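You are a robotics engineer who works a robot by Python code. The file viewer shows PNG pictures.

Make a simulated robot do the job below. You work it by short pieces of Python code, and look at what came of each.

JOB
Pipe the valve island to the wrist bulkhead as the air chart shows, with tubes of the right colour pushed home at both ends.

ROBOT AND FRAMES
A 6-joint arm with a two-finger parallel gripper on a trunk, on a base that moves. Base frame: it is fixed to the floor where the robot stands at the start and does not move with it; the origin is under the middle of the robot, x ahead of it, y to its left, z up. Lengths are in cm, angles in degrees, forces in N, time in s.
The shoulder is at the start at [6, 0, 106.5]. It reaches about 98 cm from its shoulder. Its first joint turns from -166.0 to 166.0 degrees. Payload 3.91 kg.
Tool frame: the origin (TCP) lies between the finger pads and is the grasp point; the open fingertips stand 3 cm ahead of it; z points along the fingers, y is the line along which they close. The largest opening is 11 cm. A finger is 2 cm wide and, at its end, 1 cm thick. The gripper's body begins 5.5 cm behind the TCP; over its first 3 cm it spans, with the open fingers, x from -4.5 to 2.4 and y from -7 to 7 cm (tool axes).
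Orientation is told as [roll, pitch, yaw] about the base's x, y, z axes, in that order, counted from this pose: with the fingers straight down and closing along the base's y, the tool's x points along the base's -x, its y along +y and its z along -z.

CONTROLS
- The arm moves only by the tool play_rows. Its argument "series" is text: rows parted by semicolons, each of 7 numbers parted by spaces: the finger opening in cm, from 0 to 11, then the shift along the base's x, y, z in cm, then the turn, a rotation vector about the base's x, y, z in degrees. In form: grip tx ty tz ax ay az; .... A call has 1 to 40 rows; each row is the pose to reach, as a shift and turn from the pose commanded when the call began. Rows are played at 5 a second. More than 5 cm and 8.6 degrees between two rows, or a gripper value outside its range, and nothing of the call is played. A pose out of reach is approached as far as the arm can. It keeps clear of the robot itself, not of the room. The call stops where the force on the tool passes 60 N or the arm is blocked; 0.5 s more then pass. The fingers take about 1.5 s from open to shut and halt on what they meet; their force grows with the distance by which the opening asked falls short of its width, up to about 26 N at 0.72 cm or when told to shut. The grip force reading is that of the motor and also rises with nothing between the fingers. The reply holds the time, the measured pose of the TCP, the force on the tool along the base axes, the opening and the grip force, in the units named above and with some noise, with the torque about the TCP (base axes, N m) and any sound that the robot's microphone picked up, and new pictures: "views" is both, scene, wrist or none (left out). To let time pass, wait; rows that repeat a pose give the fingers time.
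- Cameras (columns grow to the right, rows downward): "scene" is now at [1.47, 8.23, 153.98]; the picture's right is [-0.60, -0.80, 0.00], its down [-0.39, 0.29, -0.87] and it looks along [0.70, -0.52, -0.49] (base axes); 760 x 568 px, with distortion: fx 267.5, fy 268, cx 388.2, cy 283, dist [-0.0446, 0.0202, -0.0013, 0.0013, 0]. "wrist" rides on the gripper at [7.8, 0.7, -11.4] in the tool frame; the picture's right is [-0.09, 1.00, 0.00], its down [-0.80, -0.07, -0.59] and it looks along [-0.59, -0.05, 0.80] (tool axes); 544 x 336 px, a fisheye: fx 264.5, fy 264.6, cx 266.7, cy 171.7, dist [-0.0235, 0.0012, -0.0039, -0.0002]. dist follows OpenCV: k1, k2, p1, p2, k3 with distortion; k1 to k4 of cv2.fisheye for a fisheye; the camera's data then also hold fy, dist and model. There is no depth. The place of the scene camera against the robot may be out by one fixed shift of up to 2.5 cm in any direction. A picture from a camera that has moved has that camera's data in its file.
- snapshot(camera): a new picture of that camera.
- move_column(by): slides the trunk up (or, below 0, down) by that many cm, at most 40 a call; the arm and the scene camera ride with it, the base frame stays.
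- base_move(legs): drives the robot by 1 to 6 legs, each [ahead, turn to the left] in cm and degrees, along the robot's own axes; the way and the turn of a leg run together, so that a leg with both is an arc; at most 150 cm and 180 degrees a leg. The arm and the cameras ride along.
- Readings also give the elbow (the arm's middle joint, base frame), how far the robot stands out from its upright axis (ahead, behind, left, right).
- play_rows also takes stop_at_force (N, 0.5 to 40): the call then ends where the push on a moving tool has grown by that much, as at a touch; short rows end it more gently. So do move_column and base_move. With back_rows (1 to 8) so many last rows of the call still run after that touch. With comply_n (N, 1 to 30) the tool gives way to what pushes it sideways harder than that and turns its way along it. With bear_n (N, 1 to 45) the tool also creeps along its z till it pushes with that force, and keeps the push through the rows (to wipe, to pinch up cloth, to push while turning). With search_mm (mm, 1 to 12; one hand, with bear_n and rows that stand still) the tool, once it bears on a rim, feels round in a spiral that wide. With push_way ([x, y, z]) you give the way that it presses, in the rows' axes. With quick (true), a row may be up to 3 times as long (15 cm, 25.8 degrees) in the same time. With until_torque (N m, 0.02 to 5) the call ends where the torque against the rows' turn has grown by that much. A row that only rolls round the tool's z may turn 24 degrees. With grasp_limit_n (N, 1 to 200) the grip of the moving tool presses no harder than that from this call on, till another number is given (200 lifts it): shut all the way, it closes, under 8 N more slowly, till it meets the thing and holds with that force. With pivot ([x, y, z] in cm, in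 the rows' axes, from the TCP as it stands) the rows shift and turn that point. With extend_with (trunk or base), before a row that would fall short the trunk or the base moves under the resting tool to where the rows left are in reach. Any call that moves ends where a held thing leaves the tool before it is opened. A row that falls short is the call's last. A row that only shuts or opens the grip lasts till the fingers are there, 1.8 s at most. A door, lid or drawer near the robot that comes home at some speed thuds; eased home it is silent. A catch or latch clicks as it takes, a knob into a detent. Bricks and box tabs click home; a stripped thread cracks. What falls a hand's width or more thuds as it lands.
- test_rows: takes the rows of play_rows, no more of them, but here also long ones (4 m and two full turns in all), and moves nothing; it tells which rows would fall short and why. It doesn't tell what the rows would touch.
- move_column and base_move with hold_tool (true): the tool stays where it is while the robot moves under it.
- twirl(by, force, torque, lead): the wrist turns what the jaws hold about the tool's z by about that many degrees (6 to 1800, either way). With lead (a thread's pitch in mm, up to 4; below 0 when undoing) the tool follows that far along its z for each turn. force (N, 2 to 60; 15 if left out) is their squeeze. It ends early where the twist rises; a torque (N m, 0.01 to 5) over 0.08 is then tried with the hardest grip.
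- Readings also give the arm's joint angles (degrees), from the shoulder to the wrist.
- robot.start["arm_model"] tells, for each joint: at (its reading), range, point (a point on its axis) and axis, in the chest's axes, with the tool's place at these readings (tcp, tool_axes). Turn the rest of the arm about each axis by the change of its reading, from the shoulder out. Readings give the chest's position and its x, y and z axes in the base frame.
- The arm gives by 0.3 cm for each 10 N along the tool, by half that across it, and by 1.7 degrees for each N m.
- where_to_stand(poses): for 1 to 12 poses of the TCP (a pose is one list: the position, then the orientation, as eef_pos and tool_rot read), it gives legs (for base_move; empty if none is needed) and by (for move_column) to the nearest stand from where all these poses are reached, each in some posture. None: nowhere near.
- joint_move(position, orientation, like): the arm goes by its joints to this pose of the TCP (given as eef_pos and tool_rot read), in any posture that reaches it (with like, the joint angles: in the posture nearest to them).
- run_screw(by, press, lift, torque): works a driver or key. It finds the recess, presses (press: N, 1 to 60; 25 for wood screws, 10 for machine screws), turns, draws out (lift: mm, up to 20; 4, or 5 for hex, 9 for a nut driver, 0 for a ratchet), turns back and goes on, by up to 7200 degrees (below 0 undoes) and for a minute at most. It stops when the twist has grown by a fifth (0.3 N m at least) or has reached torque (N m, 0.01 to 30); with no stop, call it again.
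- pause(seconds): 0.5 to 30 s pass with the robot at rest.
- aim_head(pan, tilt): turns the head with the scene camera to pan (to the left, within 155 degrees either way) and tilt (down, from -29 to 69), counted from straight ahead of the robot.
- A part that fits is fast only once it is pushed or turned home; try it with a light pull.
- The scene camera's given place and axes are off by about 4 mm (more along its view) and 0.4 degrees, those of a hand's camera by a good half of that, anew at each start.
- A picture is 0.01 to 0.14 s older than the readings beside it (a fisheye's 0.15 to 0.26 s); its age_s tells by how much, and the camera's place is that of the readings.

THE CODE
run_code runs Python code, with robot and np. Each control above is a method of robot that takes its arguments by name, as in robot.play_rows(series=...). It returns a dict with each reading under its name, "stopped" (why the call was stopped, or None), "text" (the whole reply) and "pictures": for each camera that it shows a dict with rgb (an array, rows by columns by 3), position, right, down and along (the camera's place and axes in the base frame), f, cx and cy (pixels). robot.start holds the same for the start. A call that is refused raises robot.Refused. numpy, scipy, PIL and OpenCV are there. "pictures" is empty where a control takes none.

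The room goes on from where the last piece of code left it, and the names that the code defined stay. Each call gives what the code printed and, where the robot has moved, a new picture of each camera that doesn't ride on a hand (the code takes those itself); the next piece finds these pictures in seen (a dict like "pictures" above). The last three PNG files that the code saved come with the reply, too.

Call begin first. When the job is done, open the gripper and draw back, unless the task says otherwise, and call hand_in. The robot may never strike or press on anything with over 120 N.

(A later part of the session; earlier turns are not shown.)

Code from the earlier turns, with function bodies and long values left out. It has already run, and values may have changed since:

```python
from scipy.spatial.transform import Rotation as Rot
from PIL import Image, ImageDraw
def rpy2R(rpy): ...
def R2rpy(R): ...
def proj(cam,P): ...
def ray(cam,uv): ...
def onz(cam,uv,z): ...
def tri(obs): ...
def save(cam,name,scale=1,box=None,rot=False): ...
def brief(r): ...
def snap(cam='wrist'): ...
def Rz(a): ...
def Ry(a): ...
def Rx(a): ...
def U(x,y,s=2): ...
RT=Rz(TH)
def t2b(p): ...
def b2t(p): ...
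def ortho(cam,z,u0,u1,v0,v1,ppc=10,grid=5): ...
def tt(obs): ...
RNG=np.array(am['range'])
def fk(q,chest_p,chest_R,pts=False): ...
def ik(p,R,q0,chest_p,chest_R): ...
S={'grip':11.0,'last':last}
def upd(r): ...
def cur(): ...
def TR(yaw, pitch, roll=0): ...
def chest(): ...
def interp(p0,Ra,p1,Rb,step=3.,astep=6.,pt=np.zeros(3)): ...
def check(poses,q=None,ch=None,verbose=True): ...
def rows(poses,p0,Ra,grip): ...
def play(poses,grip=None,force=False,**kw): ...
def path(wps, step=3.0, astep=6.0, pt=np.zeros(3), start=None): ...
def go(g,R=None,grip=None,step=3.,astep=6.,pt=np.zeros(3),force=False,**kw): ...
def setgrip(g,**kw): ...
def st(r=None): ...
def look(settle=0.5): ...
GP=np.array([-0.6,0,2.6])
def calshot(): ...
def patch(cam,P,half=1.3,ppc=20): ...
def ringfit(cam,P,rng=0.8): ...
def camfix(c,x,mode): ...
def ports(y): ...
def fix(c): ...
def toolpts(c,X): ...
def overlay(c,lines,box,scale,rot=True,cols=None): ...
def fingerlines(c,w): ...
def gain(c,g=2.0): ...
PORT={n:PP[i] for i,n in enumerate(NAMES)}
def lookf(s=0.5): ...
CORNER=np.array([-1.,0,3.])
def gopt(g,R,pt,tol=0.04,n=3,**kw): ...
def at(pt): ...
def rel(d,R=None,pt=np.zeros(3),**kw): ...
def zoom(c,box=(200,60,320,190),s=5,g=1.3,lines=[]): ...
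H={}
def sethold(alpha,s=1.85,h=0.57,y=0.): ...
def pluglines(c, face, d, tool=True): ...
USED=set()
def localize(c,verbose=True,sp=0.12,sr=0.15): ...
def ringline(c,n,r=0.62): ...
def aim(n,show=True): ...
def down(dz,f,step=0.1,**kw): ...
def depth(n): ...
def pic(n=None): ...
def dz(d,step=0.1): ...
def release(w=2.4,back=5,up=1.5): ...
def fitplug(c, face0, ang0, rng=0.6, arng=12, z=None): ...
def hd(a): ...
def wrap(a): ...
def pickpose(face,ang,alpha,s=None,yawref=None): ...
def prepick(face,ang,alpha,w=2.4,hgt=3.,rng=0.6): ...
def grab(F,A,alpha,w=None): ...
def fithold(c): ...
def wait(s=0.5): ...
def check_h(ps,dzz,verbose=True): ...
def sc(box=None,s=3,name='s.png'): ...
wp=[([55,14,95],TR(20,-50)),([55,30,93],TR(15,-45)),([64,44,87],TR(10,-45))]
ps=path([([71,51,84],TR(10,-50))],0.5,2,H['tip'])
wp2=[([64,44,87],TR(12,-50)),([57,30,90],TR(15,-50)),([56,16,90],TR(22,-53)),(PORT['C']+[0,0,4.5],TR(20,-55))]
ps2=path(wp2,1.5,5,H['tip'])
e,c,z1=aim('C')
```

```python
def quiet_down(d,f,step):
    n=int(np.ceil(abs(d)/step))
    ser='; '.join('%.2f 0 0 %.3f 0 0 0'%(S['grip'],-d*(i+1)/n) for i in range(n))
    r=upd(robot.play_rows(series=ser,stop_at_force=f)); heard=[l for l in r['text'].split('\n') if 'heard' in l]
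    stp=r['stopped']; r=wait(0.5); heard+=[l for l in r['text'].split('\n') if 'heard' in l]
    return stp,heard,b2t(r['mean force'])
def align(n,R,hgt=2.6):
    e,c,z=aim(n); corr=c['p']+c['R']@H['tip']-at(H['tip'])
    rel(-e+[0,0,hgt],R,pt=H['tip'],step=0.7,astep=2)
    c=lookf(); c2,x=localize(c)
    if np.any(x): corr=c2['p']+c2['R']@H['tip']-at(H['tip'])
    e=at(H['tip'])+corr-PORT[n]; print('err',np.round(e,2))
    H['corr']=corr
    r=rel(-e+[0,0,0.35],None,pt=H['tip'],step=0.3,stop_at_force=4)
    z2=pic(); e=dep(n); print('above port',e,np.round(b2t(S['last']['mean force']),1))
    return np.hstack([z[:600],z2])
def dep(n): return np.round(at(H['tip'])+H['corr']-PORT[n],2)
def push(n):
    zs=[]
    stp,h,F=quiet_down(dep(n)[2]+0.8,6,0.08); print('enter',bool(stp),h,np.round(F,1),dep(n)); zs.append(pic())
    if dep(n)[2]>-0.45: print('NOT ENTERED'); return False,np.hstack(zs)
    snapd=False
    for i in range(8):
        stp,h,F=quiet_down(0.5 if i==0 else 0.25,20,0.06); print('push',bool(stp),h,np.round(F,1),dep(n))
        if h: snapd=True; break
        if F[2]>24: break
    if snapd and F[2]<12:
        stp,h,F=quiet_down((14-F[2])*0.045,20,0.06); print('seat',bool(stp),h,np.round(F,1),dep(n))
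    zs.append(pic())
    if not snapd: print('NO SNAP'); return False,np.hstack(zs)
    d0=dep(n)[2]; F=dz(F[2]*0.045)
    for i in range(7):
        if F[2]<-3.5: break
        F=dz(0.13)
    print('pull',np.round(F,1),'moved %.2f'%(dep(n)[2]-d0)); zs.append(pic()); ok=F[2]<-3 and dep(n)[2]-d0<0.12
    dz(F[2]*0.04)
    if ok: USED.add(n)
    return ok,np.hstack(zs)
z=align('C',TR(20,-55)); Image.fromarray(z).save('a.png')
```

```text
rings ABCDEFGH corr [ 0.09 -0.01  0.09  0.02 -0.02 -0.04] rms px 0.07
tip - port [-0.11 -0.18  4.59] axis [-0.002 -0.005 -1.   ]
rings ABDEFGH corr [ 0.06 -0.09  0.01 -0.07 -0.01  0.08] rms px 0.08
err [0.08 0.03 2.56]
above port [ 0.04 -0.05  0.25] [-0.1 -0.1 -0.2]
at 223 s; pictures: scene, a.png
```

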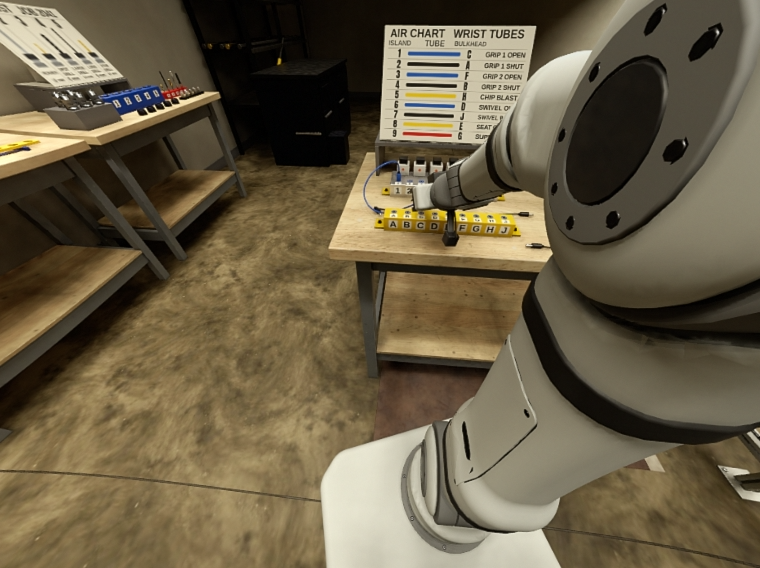

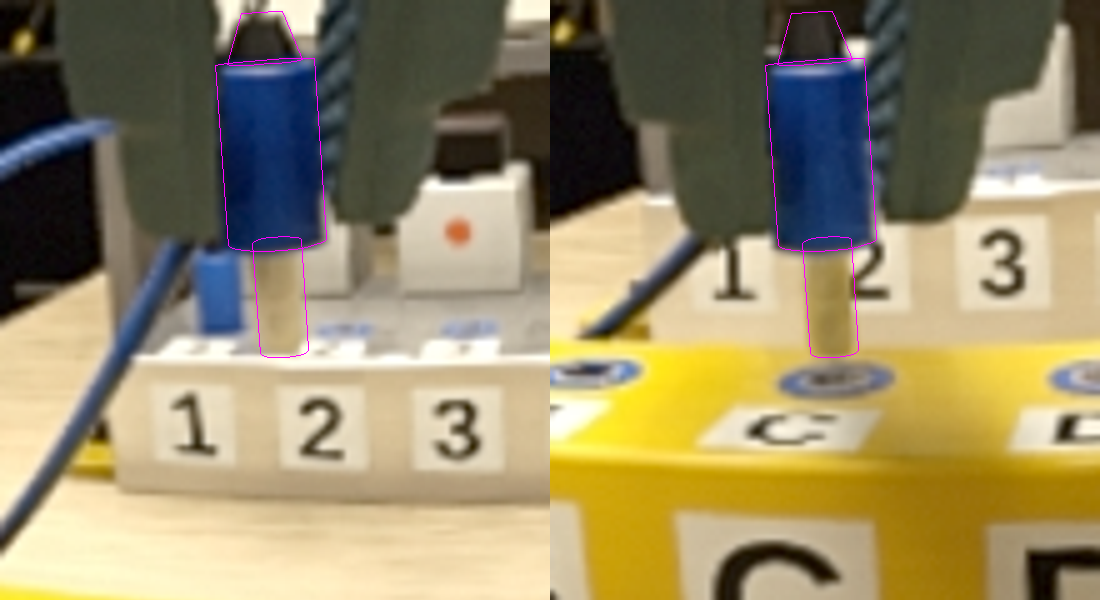

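```python
ok,z=push('C'); print(ok); Image.fromarray(z).save('a.png')
```

```text
enter False [] [-0.1 -0.5  4.7] [ 0.13 -0.06 -0.44]
NOT ENTERED
False
at 227 s; pictures: scene, a.png
```

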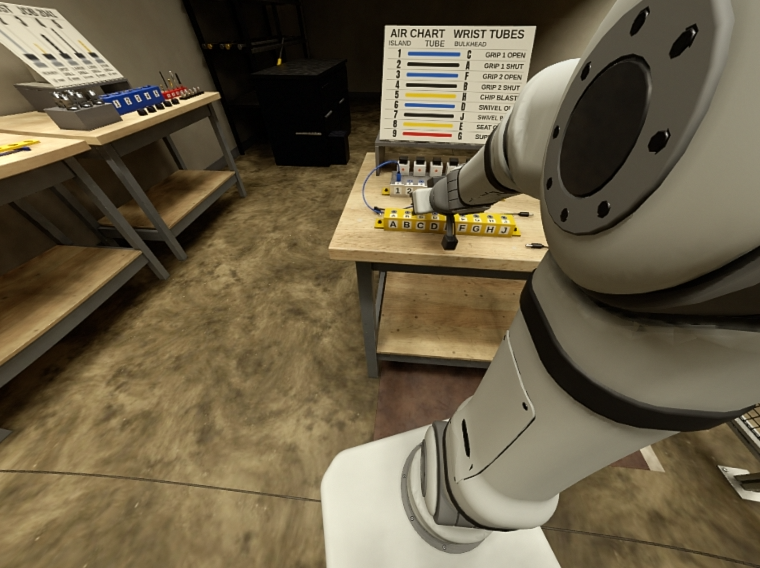

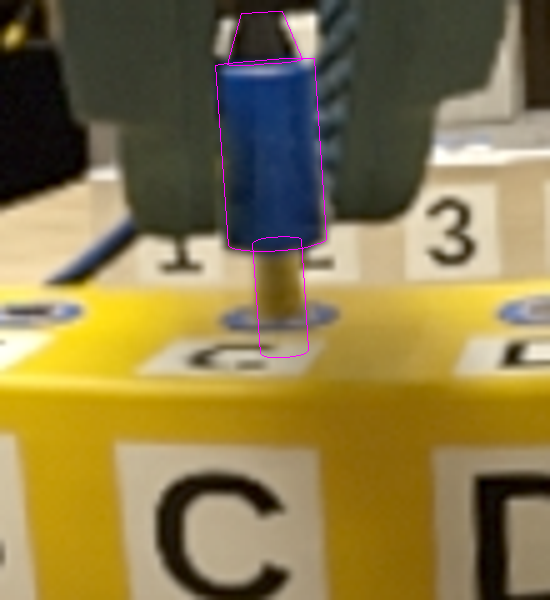

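```python
for i in range(3):
    stp,h,F=quiet_down(0.2,8,0.05); print(bool(stp),h,np.round(F,1),dep('C'),np.round(b2t(S['last']['ft_torque']),2))
    if F[2]>11: break
Image.fromarray(pic()).save('a.png')
```

```text
False [] [ 0.4 -0.2  3.1] [ 0.28 -0.1  -0.7 ] [ 0.   -0.04  0.01]
False [] [-0.2  0.1  5.1] [ 0.14 -0.05 -0.9 ] [ 0.03 -0.13  0.  ]
False [] [-0.4  0.2  7.7] [ 0.07 -0.09 -0.85] [ 0.1 -0.2  0. ]
at 232 s; pictures: scene, a.png
```

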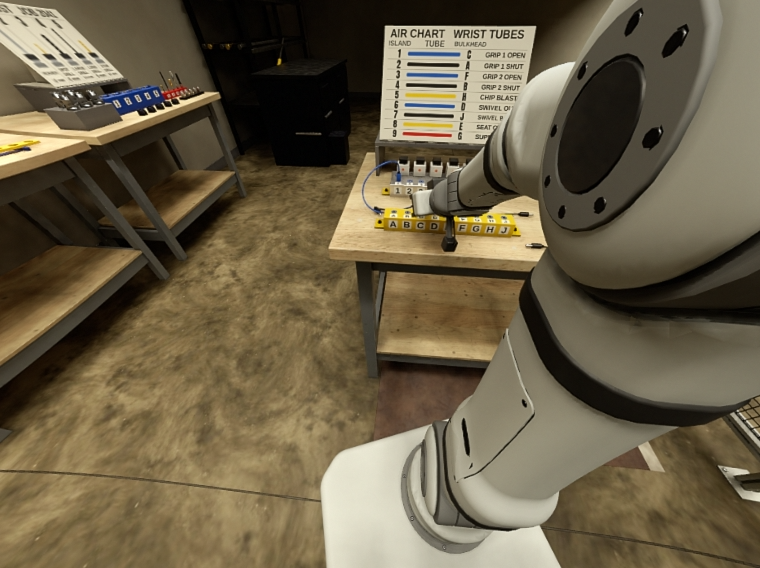

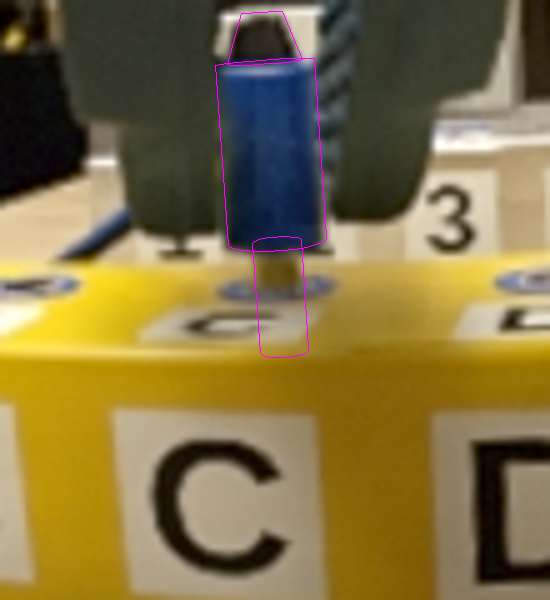

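```python
def push(n,enter=True):
    zs=[]
    if enter:
        stp,h,F=quiet_down(dep(n)[2]+0.9,7,0.08); print('enter',bool(stp),h,np.round(F,1),dep(n)); zs.append(pic())
        if dep(n)[2]>-0.35: print('NOT ENTERED'); return False,np.hstack(zs)
    snapd=False
    for i in range(10):
        stp,h,F=quiet_down(0.5 if (i==0 and enter) else 0.25,20,0.06); print('push',bool(stp),h,np.round(F,1),dep(n))
        if h: snapd=True; break
        if F[2]>22 or (F[2]>12 and dep(n)[2]>-0.7): break
    if snapd and F[2]<12:
        stp,h,F=quiet_down((14-F[2])*0.045,20,0.06); print('seat',bool(stp),h,np.round(F,1),dep(n))
    zs.append(pic())
    if not snapd: print('NO SNAP'); return False,np.hstack(zs)
    d0=dep(n)[2]; F=dz(F[2]*0.045)
    for i in range(7):
        if F[2]<-3.5: break
        F=dz(0.13)
    print('pull',np.round(F,1),'moved %.2f'%(dep(n)[2]-d0)); zs.append(pic()); ok=F[2]<-3 and dep(n)[2]-d0<0.2
    dz(F[2]*0.04)
    if ok: USED.add(n)
    return ok,np.hstack(zs)
ok,z=push('C',False); print(ok); Image.fromarray(z).save('a.png')
```

```text
push False [] [ 0.4  0.4 10.8] [ 0.   -0.04 -0.86]
push False ['heard: snap'] [ 1.4 -2.2  9.9] [ 0.07 -0.14 -1.49]
seat False [] [ 1.1 -1.9 11.2] [ 0.12 -0.06 -1.52]
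pull [-1.2 -0.1 -5.5] moved 0.11
True
at 244 s; pictures: scene, a.png
```

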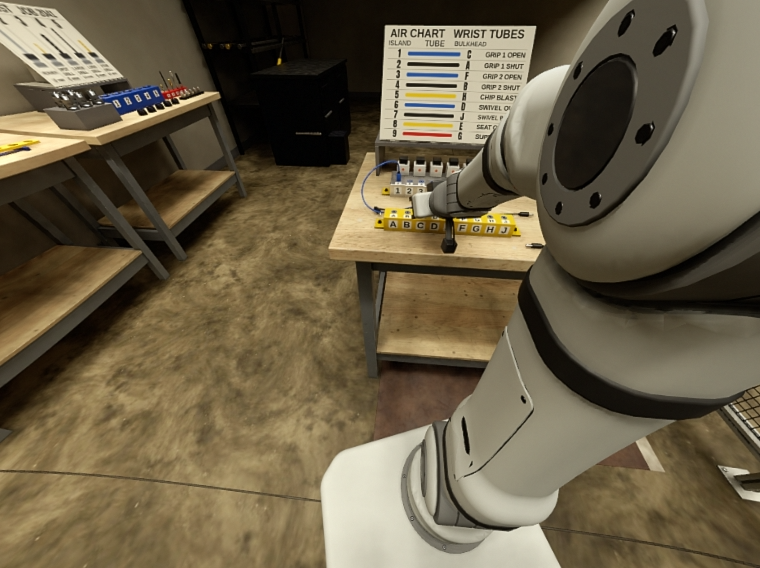

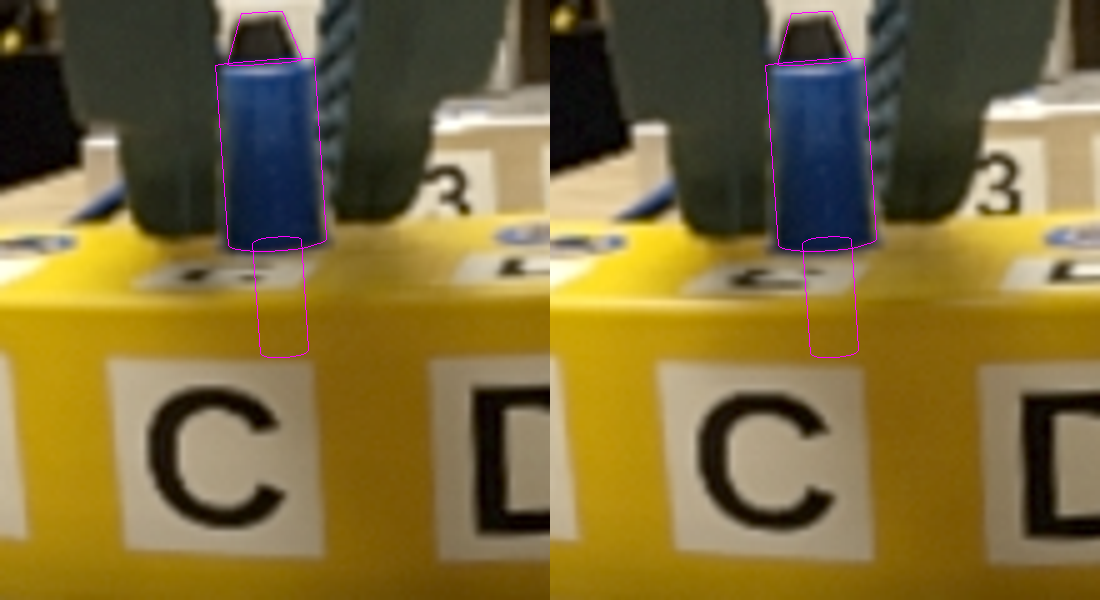

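```python
release(2.2,3,3)
ps=path([([55,9,98],TR(20,-35))],pt=GP); check(ps); play(ps)
upd(robot.move_column(by=20,hold_tool=True)); st()
ps=path([([62,17,97],TR(0,15))],pt=GP); check(ps); play(ps,grip=10)
c=lookf(); ov1=c; save(c,'a.png',2,rot=True); ortho(c,80.5,52,76,4,32,35,2).save('b.png')
```

```text
t 246.4 p [52.46  7.14 89.92] rpy [  0.3 -55.   19.4] F [-0.6  0.2  0.3] T [ 0.05  0.02 -0.02] w 2.17 0.0 q [21.6, -9.7, 0.0, 129.5, 68.0, 18.4, -79.0] stop None
  >> joints allow a turn about the tool's z of: [250.0, -90.0]
check ok True margin 18 maxstep 28 minpitch 18 end [ 17.  -6.   0. 103.  12.  51. -21.]
check ok True margin 18 maxstep 28 minpitch 18 end [ 17.  -6.   0. 103.  12.  51. -21.]
Traceback (most recent call last):
  File "code45", line 3, in <module>
    ps=path([([55,9,98],TR(20,-35))],pt=GP); check(ps); play(ps)
                                                        ~~~~^^^^
  File "code9", line 42, in play
    check(poses); raise RuntimeError('path check failed')
                  ^^^^^^^^^^^^^^^^^^^^^^^^^^^^^^^^^^^^^^^
RuntimeError: path check failed
at 246 s; pictures: scene
```

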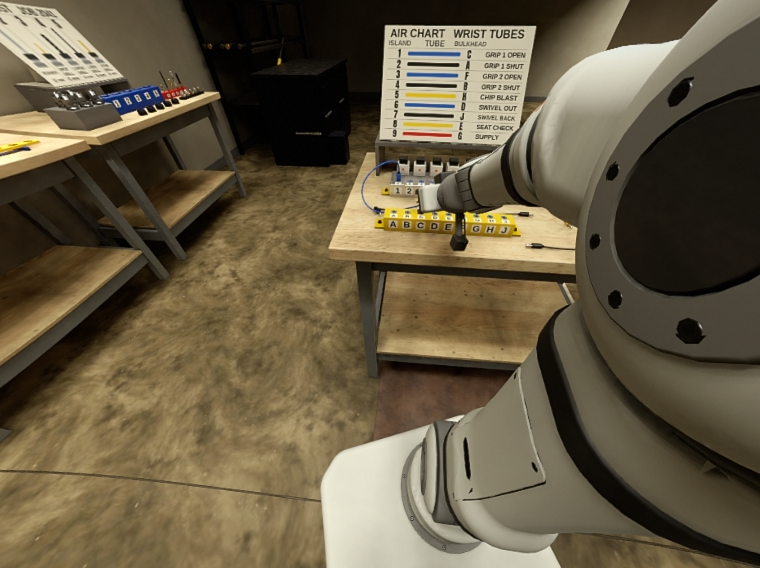

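```python
def refine(poses,lim=8):
    ok,Q=check(poses,verbose=False); prev=cur(); out=[]
    for i,(p,R) in enumerate(poses):
        n=int(min(8,np.ceil(np.abs(Q[i+1]-Q[i]).max()/lim))) or 1
        rv=Rot.from_matrix(R@prev[1].T).as_rotvec()
        for k in range(1,n+1): out.append((prev[0]+(p-prev[0])*k/n,Rot.from_rotvec(rv*k/n).as_matrix()@prev[1]))
        prev=(p,R)
    return out
_play=play
def play(poses,grip=None,force=False,**kw): return _play(refine(poses),grip,force,**kw)
play(path([([55,9,98],TR(20,-35))],pt=GP))
upd(robot.move_column(by=20,hold_tool=True)); st()
ps=path([([62,17,97],TR(0,15))],pt=GP); check(ps); play(ps,grip=10)
c=lookf(); ov1=c; save(c,'a.png',2,rot=True); ortho(c,80.5,52,76,4,32,35,2).save('b.png')
```

```text
t 252.3 p [53.37  8.56 99.57] rpy [ -0.  -35.2  19.8] F [0.7 0.9 0. ] T [-0.01  0.01  0.01] w 2.17 0.1 q [16.8, 2.1, 0.0, 126.1, 28.1, 20.0, -40.0] stop None
check ok True margin 21 maxstep 17 minpitch 20 end [ 7. 37.  0. 70.  3. 88. 13.]
at 256 s; pictures: scene, a.png, b.png
```

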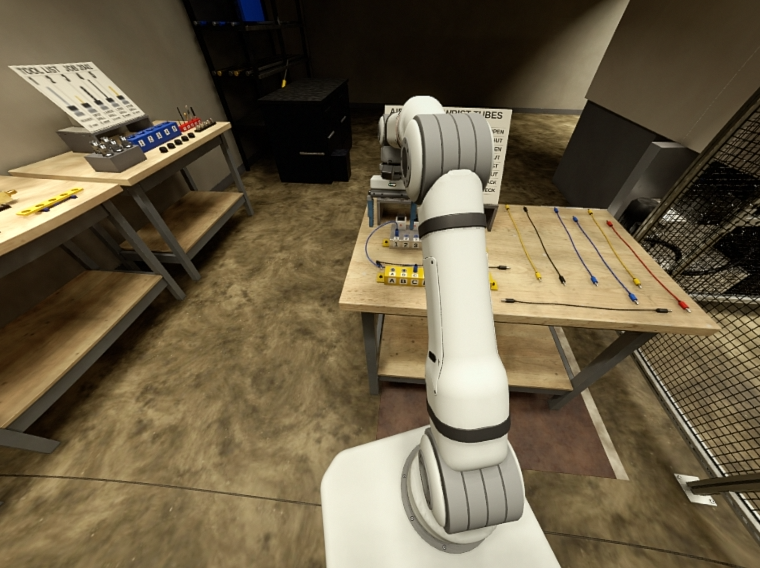

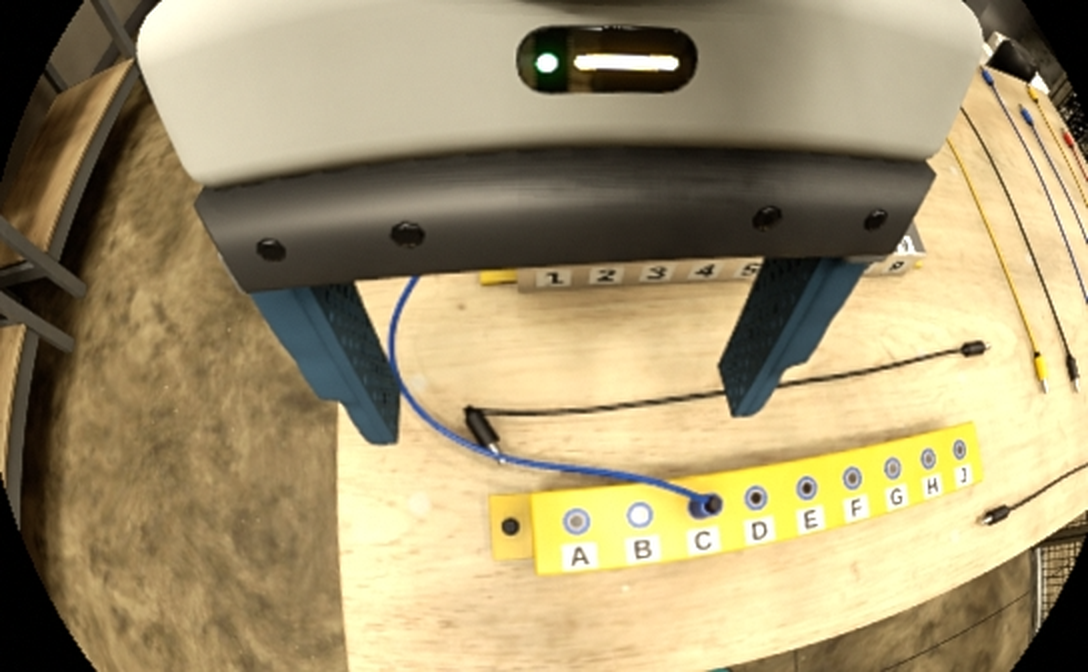

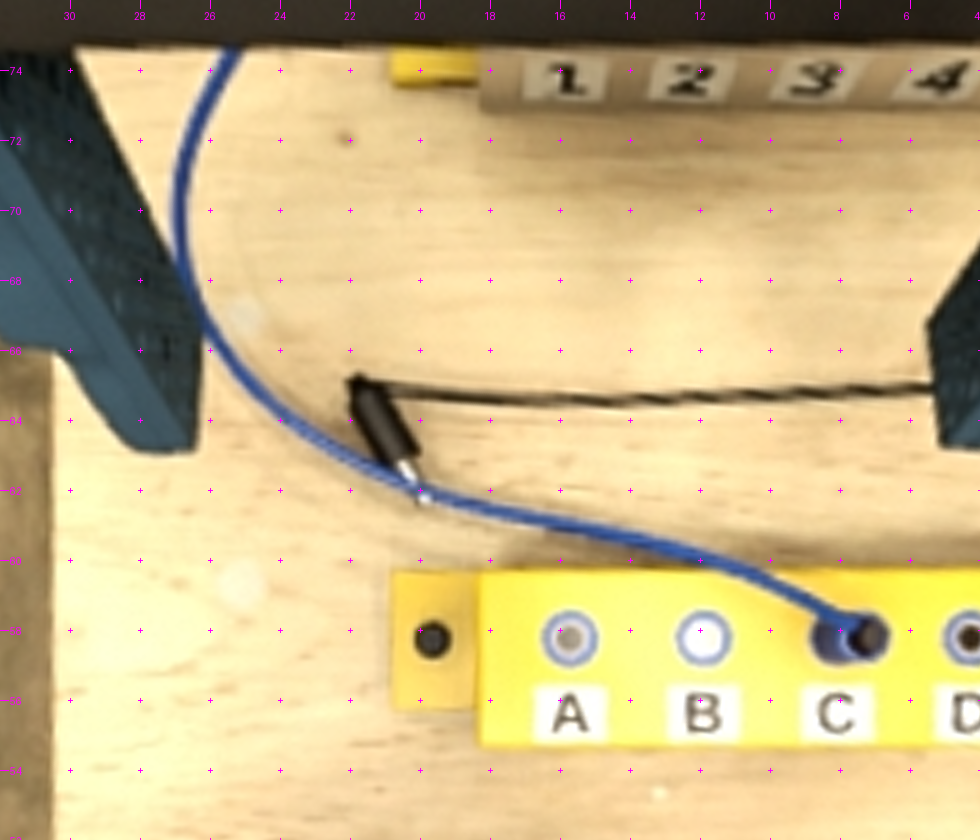

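```python
upd(robot.move_column(by=10,hold_tool=True))
ps=path([([65,-5,98],TR(45,15)),([65,-18,90],TR(88,30))],pt=CORNER); check(ps); play(ps,grip=3)
c=lookf(); F,A,s_=fitplug(c,[65.2,-20.1],-92,1.0,15); print(F,A,s_)
ortho(c,80.65,58,76,-28,-10,35,1).save('b.png')
F,A,z=prepick(F[:2],A,35,w=2.6); Image.fromarray(z).save('a.png')
```

```text
check ok True margin 39 maxstep 7 minpitch 52 end [ 29.  44.   0.  88. -39.  52. -71.]
[ 65.548 -20.588  80.67 ] -90.2053275799053 235.4755675686393
plug face [ 65.75 -20.68  80.67] ang -90.7 score 223
at 264 s; pictures: scene, b.png, a.png
```

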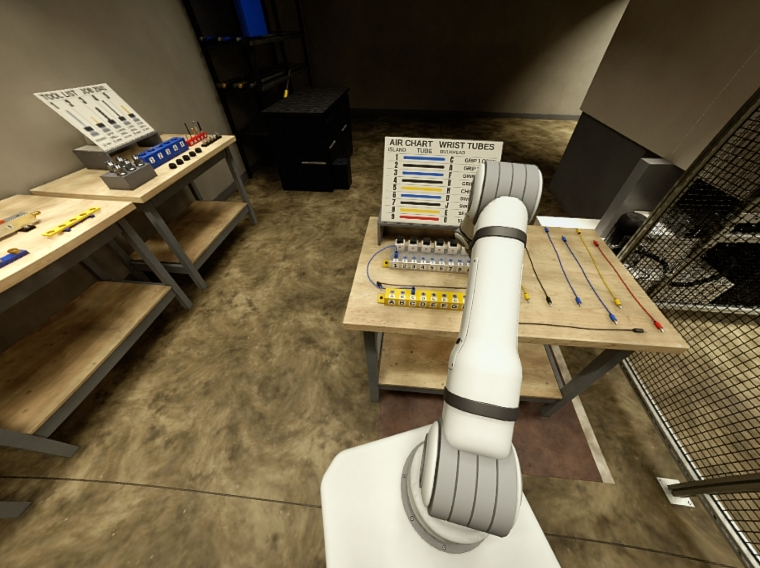

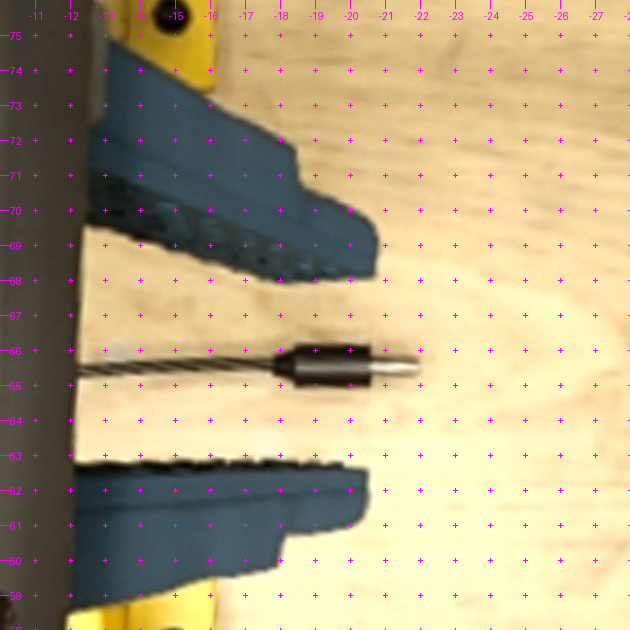

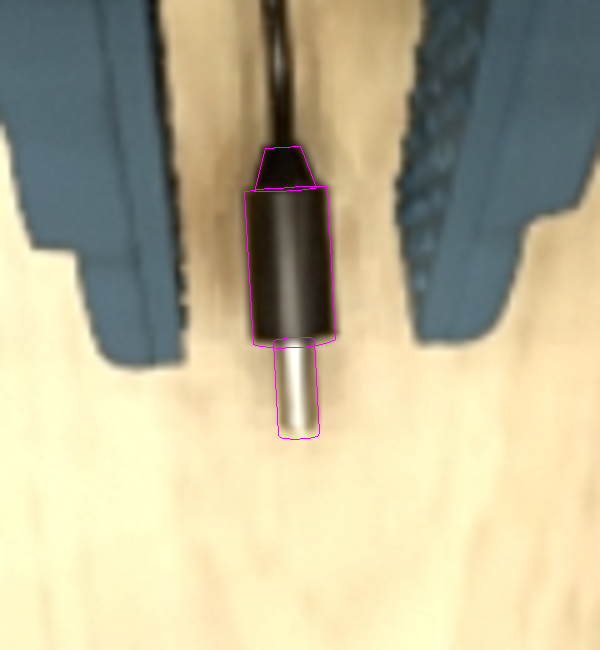

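```python
z=grab(F,A,35)
if z is not None:
    Image.fromarray(z).save('a.png')
    rel([0,-1,3],step=1)
    ps=path([([66,-36,90],TR(90,30)),([66,-42,102],TR(90,15))],1.5,4,H['tip']); check(ps); play(ps); wait(1); st()
    c=lookf(); save(c,'b.png',2,rot=True); sc()
```

```text
plug face [ 65.58 -20.6   80.67] ang -91.1 score 215
t 270.6 p [ 65.79 -17.97  83.16] rpy [-0.2 35.3 88.8] F [ 0.9 -0.9  1.1] T [-0.07  0.04  0.01] w 2.56 0.2 q [28.2, 54.7, 0.0, 86.6, -51.4, 47.1, -57.7] stop stopped in row 16: the force on the tool changed by as much as was asked; the commanded pose now lies on the row's line, as far along as the tool got
  >> joints allow a turn about the tool's z of: [230.0, -110.0]
  >> stopped in row 16: the force on the tool changed by as much as was asked; the commanded pose now lies on the row's line, as far along as the tool got
touch z 80.13
t 273.5 p [ 65.85 -17.94  83.05] rpy [-0.1 34.7 88.8] F [-0.   0.2  0.1] T [-0.   -0.04 -0.02] w 1.16 26.1 q [28.4, 54.5, 0.0, 86.5, -50.7, 46.9, -58.4] stop None
hold s 1.78 (planned 1.86) score 214
check ok True margin 43 maxstep 4 minpitch 47 end [  51.   50.    0.   51.  -14.   72. -117.]
t 280.7 p [ 66.18 -38.97 105.79] rpy [ 0.2 15.5 89.9] F [-0.2 -0.2 -0.2] T [-0.02 -0.01  0.  ] w 1.16 26.2 q [51.0, 50.4, 0.0, 50.3, -14.0, 71.9, -116.8] stop None
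at 281 s; pictures: scene, a.png, b.png, s.png
```

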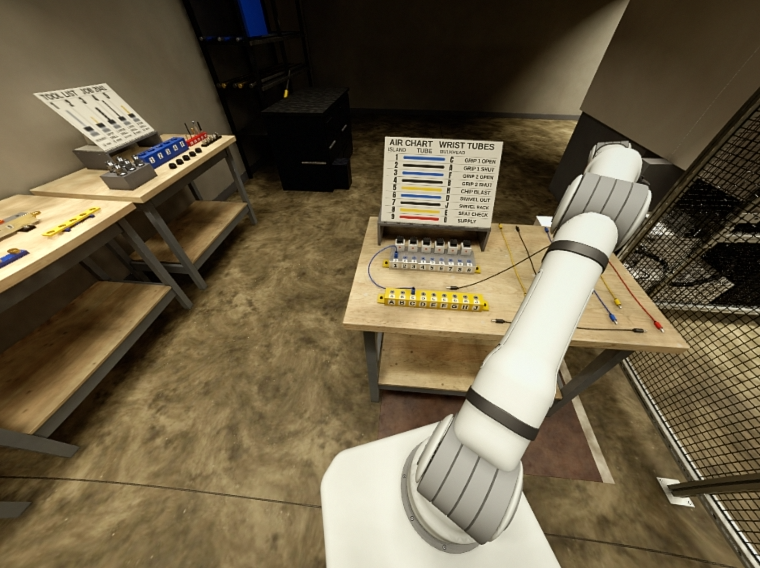

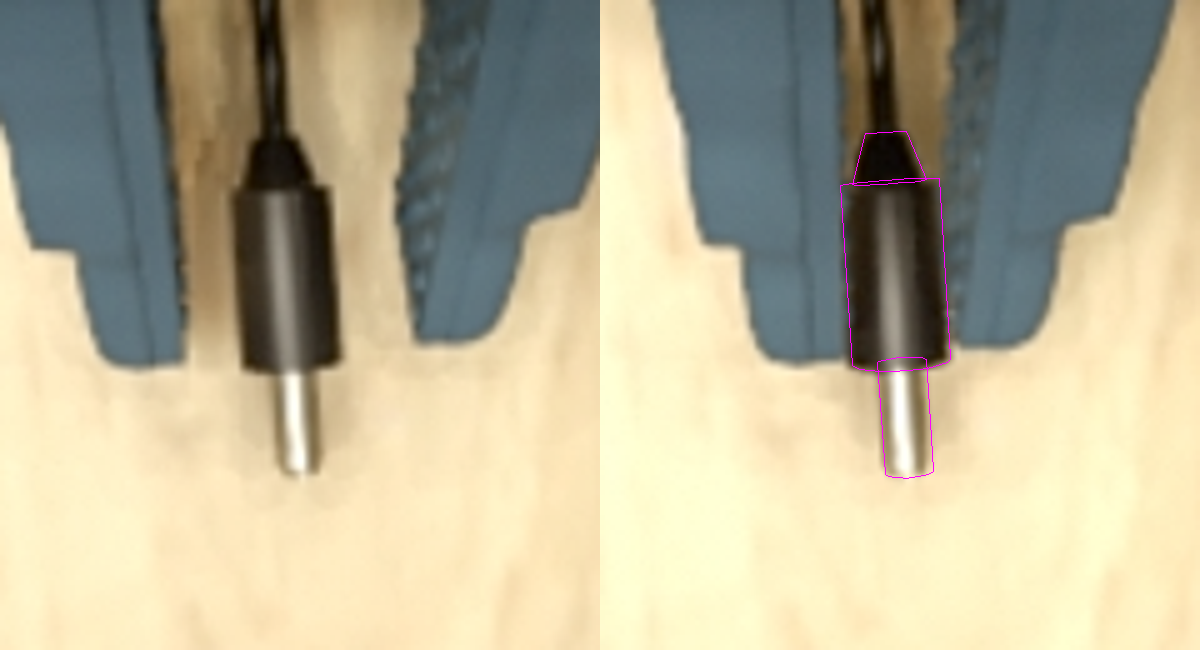

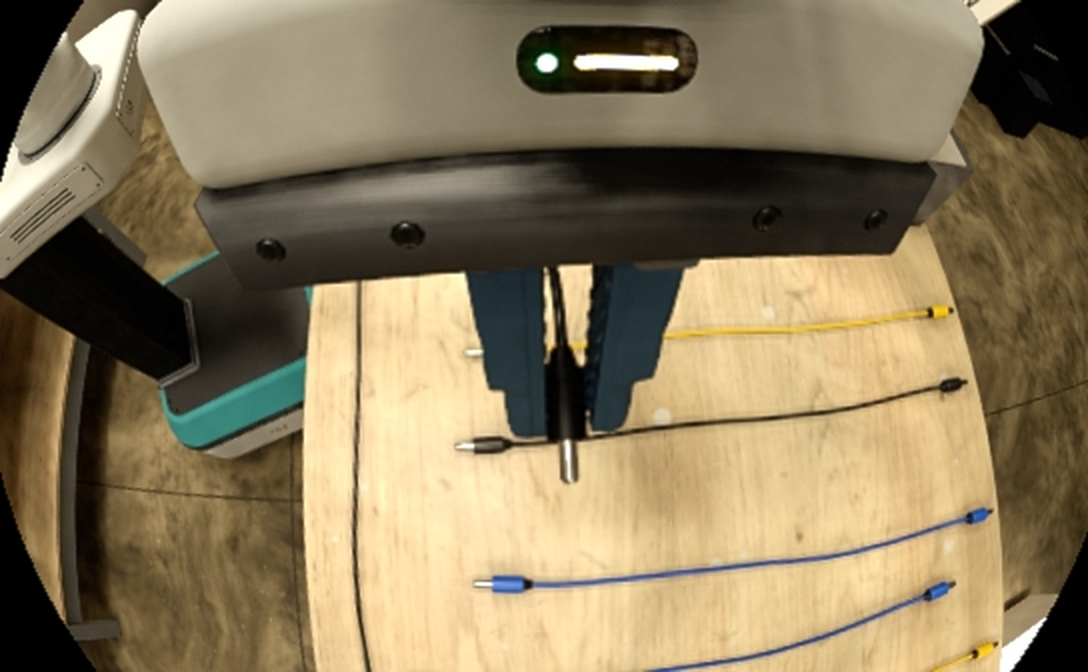

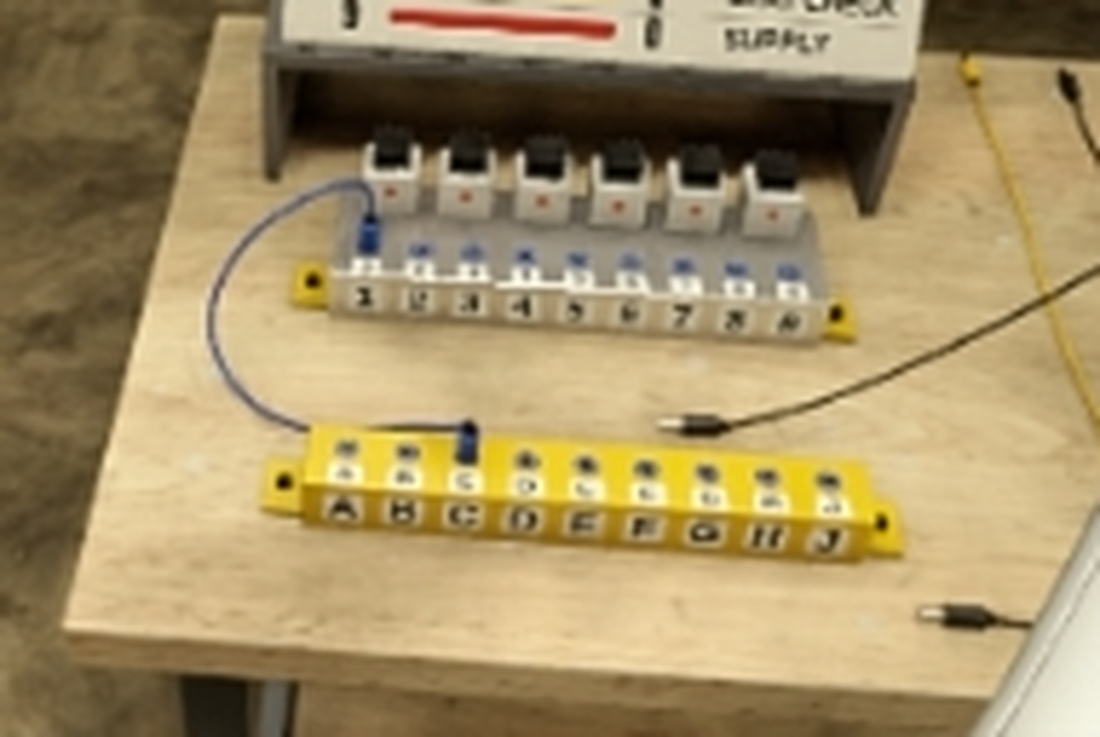

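```python
ps=path([([63,-38,116],TR(60,10)),([58,-25,128],TR(0,0))],1.5,4,H['tip']); check(ps); play(ps); wait(2); st()
c=lookf(); save(c,'b.png',2,rot=True); sc((380,60,600,330))
```

```text
check ok False margin -16 maxstep 13 minpitch 72 end [ 47.  55.   0.  -6.  -0. 131. -27.]
check ok False margin -16 maxstep 6 minpitch 72 end [ 47.  55.   0.  -6.  -0. 131. -27.]
Traceback (most recent call last):
  File "code49", line 2, in <module>
    ps=path([([63,-38,116],TR(60,10)),([58,-25,128],TR(0,0))],1.5,4,H['tip']); check(ps); play(ps); wait(2); st()
                                                                                          ~~~~^^^^
  File "code46", line 11, in play
    def play(poses,grip=None,force=False,**kw): return _play(refine(poses),grip,force,**kw)
                                                       ~~~~~^^^^^^^^^^^^^^^^^^^^^^^^^^^^^^^
  File "code9", line 42, in play
    check(poses); raise RuntimeError('path check failed')
                  ^^^^^^^^^^^^^^^^^^^^^^^^^^^^^^^^^^^^^^^
RuntimeError: path check failed
at 281 s; pictures: none, as the robot has not moved
```

```python
upd(robot.move_column(by=11,hold_tool=True)); st()
ps=path([([62,-37,115],TR(60,5)),([57,-25,124],TR(0,-10))],1.5,4,H['tip']); check(ps); play(ps); wait(2); st()
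c=lookf(); save(c,'b.png',2,rot=True); sc((380,100,600,350))
```

```text
t 283.4 p [ 66.05 -38.96 105.79] rpy [ 0.2 15.5 89.9] F [ 0.2  0.6 -0.5] T [-0.02  0.02  0.02] w 1.16 26.3 q [51.0, 54.8, 0.0, 59.0, -15.5, 59.4, -113.2] stop None
check ok True margin 35 maxstep 4 minpitch 59 end [ 50.  23.   0.  79.   5.  70. -30.]
t 291.0 p [ 58.14 -25.1  128.73] rpy [ -0.1 -10.1  -0.1] F [ 0.   0.1 -0.2] T [-0.01  0.03 -0.01] w 1.16 26.6 q [49.5, 22.8, 0.0, 78.3, 5.2, 70.0, -30.4] stop None
at 291 s; pictures: scene, b.png, s.png
```

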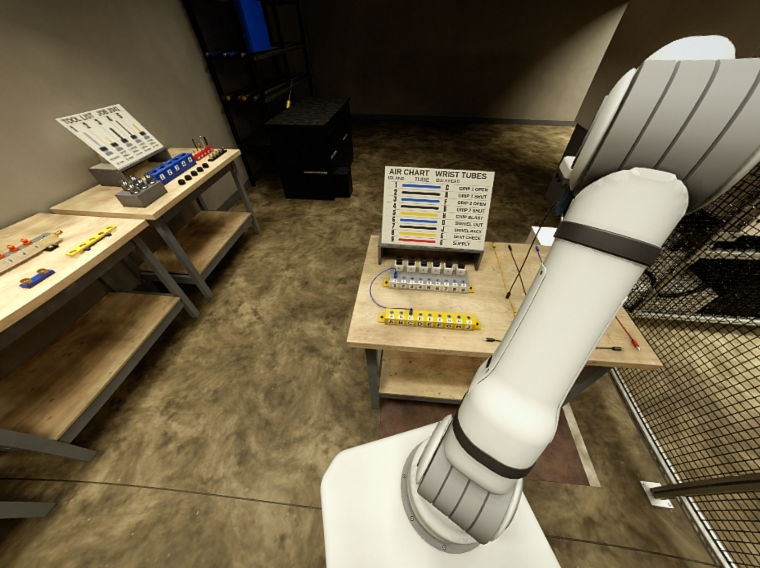

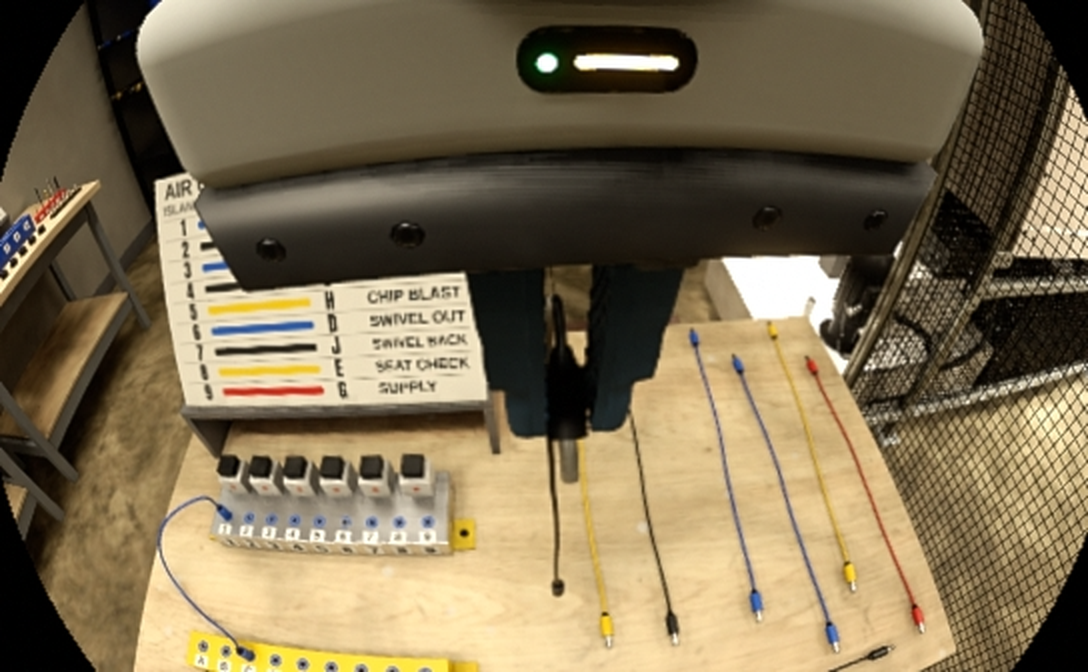

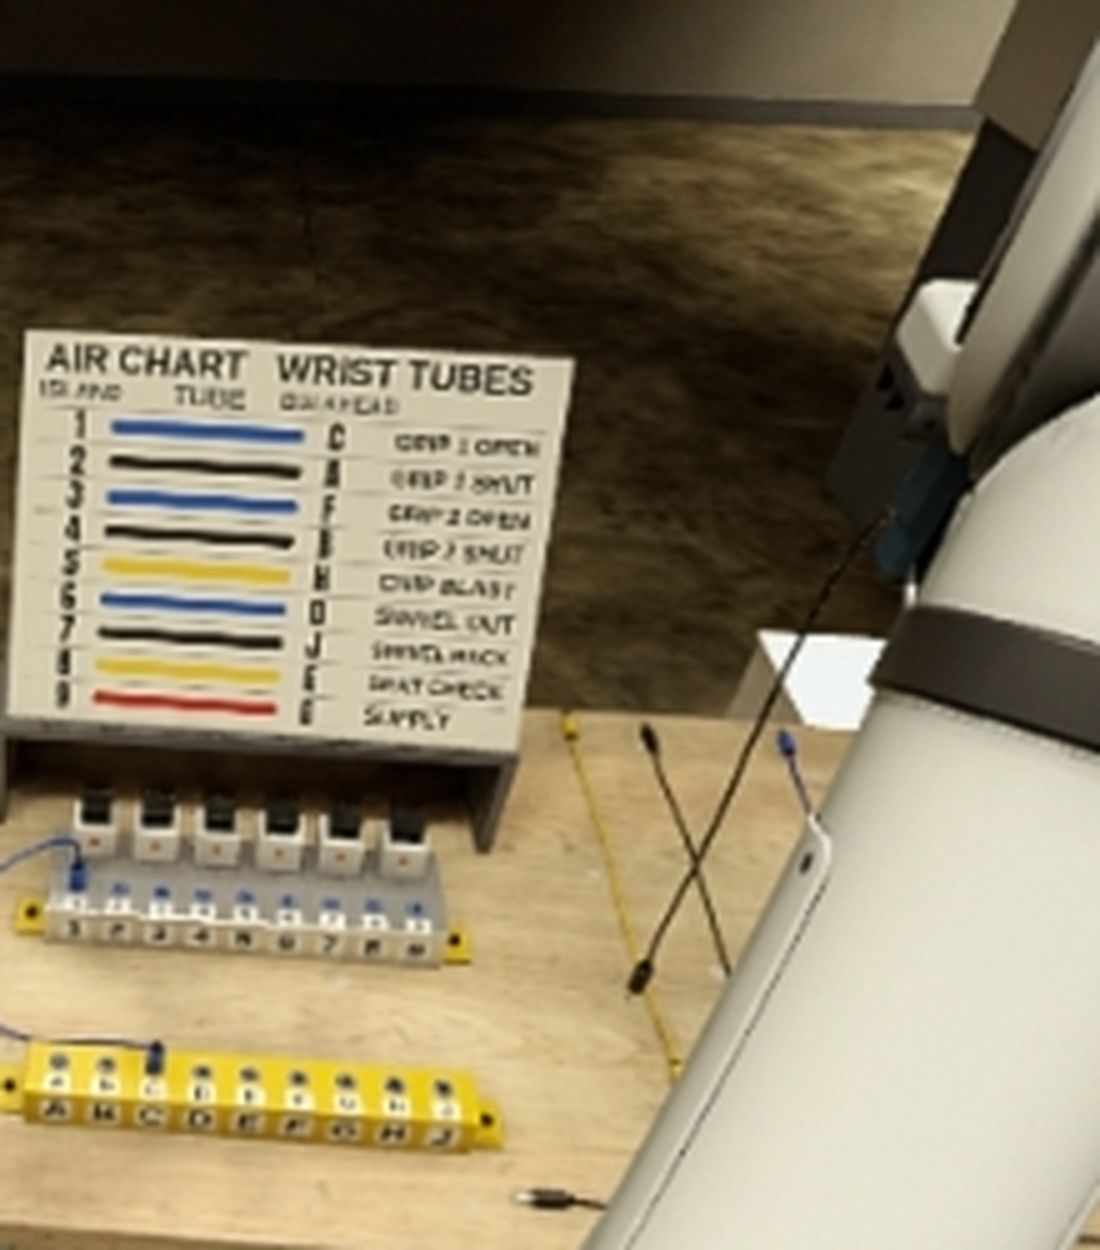

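```python
print(tt([(c,U(558,588)),(seen['scene'],[508,295.5])]))
ps=path([([58,-24,118],TR(0,-10)),([59,-12,110],TR(0,-20)),([60,2,103],TR(0,-35))],1.5,4,H['tip']); check(ps); play(ps); wait(1); st()
c=lookf(); save(c,'a.png',2,rot=True)
wp=[([60,12,97],TR(0,-48)),(PORT['A']+[0,0,4.5],TR(0,-55))]
ps=path(wp,1.5,4,H['tip'])
for d in (-35,-41,-46,-50): check_h(ps,d)
```

```text
(array([ 64.94, -24.69,  91.01]), [[np.float64(3.2), np.float64(2.1)], [np.float64(1.7), np.float64(1.2)]])
check ok True margin 22 maxstep 36 minpitch 1 end [ 21.  21.   0. 125.  -8.  -1.   8.]
check ok True margin -7 maxstep 72 minpitch 0 end [  21.   21.    0.  125.  171.    1. -171.]
Traceback (most recent call last):
  File "code51", line 3, in <module>
    ps=path([([58,-24,118],TR(0,-10)),([59,-12,110],TR(0,-20)),([60,2,103],TR(0,-35))],1.5,4,H['tip']); check(ps); play(ps); wait(1); st()
                                                                                                                   ~~~~^^^^
  File "code46", line 11, in play
    def play(poses,grip=None,force=False,**kw): return _play(refine(poses),grip,force,**kw)
                                                       ~~~~~^^^^^^^^^^^^^^^^^^^^^^^^^^^^^^^
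  File "code9", line 42, in play
    check(poses); raise RuntimeError('path check failed')
                  ^^^^^^^^^^^^^^^^^^^^^^^^^^^^^^^^^^^^^^^
RuntimeError: path check failed
at 291 s; pictures: none, as the robot has not moved
```

```python
_p0,_R0=fk([0,0,0,0,0,0,0],np.zeros(3),np.eye(3))
def aik(p,R,cp,cR):
    pc=cR.T@(t2b(p)-cp); Rc=cR.T@RT@R; W=pc-20.5*Rc[:,2]-np.array([5.99,0,0.02])
    h=np.arctan2(W[1],W[0]); r=np.hypot(W[0],W[1]); d=np.linalg.norm(W); L1,L2=40.17,37.2
    cs=(d*d-L1*L1-L2*L2)/(2*L1*L2)
    if abs(cs)>1: return None
    e=np.arccos(cs); a1=np.arctan2(r,W[2])-np.arctan2(L2*np.sin(e),L1+L2*np.cos(e))
    q2=np.degrees(a1)-5.38; q24=np.degrees(a1+e)+5.83
    Fm=Rz(np.degrees(h))@Ry(q24)
    a,b,c_=Rot.from_matrix(Fm.T@Rc@_R0.T).as_euler('ZYZ',degrees=True)
    return np.array([-np.degrees(h),q2,0,q24-q2,a,b,c_])
def qmargin(q):
    if q is None: return -99
    m=np.minimum(q-RNG[:,0],RNG[:,1]-q)[[0,1,3,4,5,6]]; m[2]=min(m[2],q[3]-22)
    return min(m.min(),(q[5]-10)*1.2,(135-abs(q[4])))
HS=np.arange(58.5,118.6,3.)
def plan(poses,ch=None,h0=None,first=None,minm=8):
    cp,cR=ch or chest(); h0=cp[2] if h0 is None else h0; hs=np.r_[h0,HS]; allp=[first or cur()]+poses
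    M=np.array([[qmargin(aik(p,R,np.r_[cp[:2],h],cR)) for h in hs] for p,R in allp])
    cost=np.where(M>=minm,np.clip(22-M,0,None)*0.02,np.where(M>2,5+minm-M,1e4)); cost[0,0]=0
    n=len(allp); D=np.full((n,len(hs)),1e9); B=np.zeros((n,len(hs)),int); D[0,0]=0
    for i in range(1,n):
        for j in range(len(hs)):
            sw=(3+np.abs(hs-hs[j])*0.03+cost[i-1,j]+(8 if allp[i-1][0][2]<87 else 0))*(np.arange(len(hs))!=j)
            t=D[i-1]+sw; B[i,j]=t.argmin(); D[i,j]=t.min()+cost[i,j]
    j=D[-1].argmin(); tot=D[-1,j]; seq=[]
    for i in range(n-1,0,-1): seq.append(j); j=B[i,j]
    seq=seq[::-1]; return [hs[j] for j in seq],tot,min(M[i+1,j] for i,j in enumerate(seq))
def column(h):
    while abs(h-chest()[0][2])>1:
        d=float(np.clip(h-chest()[0][2],-40,40)); r=upd(robot.move_column(by=d,hold_tool=True))
        if r['stopped']: print('column:',r['stopped']); break
def run(poses,grip=None,**kw):
    hs,tot,mm=plan(poses); print('plan',[round(float(h)) for i,h in enumerate(hs) if i==0 or hs[i-1]!=h],'cost %.1f margin %.0f'%(tot,mm))
    if tot>1e3: raise RuntimeError('no plan')
    i=0
    while i<len(poses):
        k=i
        while k<len(poses) and hs[k]==hs[i]: k+=1
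        if abs(hs[i]-chest()[0][2])>1.5: column(hs[i])
        r=play(poses[i:k],grip,**kw)
        if r['stopped']: return r
        i=k
    return r
print(aik(*cur(),*chest()),S['last']['joint angles'])
ps=path([([58,-24,114],TR(0,-10)),([59,-12,108],TR(0,-20)),([60,2,102],TR(0,-35)),([60,12,97],TR(0,-48)),(PORT['A']+[0,0,4.5],TR(0,-55)),(PORT['A']+[0,0,-1.5],TR(0,-55))],1.5,4,H['tip'])
print(plan(ps))
```

```text
[ 49.65   22.725   0.     78.515   5.101  69.94  -30.4  ] [49.5, 22.8, 0.0, 78.3, 5.2, 70.0, -30.4]
([np.float64(116.97), np.float64(116.97), np.float64(116.97), np.float64(116.97), np.float64(116.97), np.float64(116.97), np.float64(116.97), np.float64(116.97), np.float64(116.97), np.float64(116.97), np.float64(116.97), np.float64(116.97), np.float64(116.97), np.float64(116.97), np.float64(116.97), np.float64(116.97), np.float64(116.97), np.float64(116.97), np.float64(116.97), np.float64(70.5), np.float64(70.5), np.float64(70.5), np.float64(70.5), np.float64(70.5), np.float64(70.5), np.float64(70.5), np.float64(70.5), np.float64(70.5), np.float64(70.5), np.float64(70.5), np.float64(70.5), np.float64(70.5), np.float64(70.5), np.float64(70.5), np.float64(70.5), np.float64(70.5), np.float64(70.5), np.float64(70.5), np.float64(70.5), np.float64(70.5), np.float64(70.5), np.float64(70.5), np.float64(70.5), np.float64(70.5), np.float64(70.5), np.float64(70.5)], np.float64(5.162307421583535), np.float64(14.364680304153651))
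at 291 s; pictures: none, as the robot has not moved
```

```python
def run(poses,grip=None,tail=[],**kw):
    hs,tot,mm=plan(poses+tail); print('plan',[round(float(h)) for i,h in enumerate(hs) if i==0 or hs[i-1]!=h],'cost %.1f margin %.0f'%(tot,mm))
    if tot>1e3: raise RuntimeError('no plan')
    i=0
    while i<len(poses):
        k=i
        while k<len(poses) and hs[k]==hs[i]: k+=1
        if abs(hs[i]-chest()[0][2])>1.5: column(hs[i])
        r=play(poses[i:k],grip,**kw)
        if r['stopped']: return r
        i=k
    if tail and abs(hs[-1]-chest()[0][2])>1.5: column(hs[-1])
    return r
def porttail(n,R,start): return path([(PORT[n]+[0,0,-1.5],R)],1.5,4,H['tip'],start=start)
Ri=TR(0,-55)
ps=path([([58,-24,114],TR(0,-10)),([59,-12,108],TR(0,-20)),([60,2,102],TR(0,-35))],1.5,4,H['tip'])
run(ps); wait(1); c=lookf(); save(c,'a.png',2,rot=True)
ps=path([([60,12,97],TR(0,-48)),(PORT['A']+[0,0,4.5],Ri)],1.5,4,H['tip'])
run(ps,tail=porttail('A',Ri,ps[-1])); wait(1); st()
e,c,z1=aim('A'); save(c,'b.png',2,rot=True); sc()
```

```text
plan [117, 98] cost 3.6 margin 21
plan [64] cost 4.0 margin 22
t 313.4 p [55.23 15.95 92.77] rpy [  0.2 -55.   -0.5] F [-0.   0.2 -0.2] T [-0.01  0.01  0.02] w 1.16 25.6 q [-2.4, -7.8, 0.0, 104.0, -33.5, 35.7, 42.1] stop None
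rings ABDEFGHJ corr [-0.01 -0.15 -0.01 -0.03  0.   -0.01] rms px 0.05
tip - port [ 0.02 -0.1   4.58] axis [-0.     0.002 -1.   ]
at 315 s; pictures: scene, a.png, b.png, s.png
```

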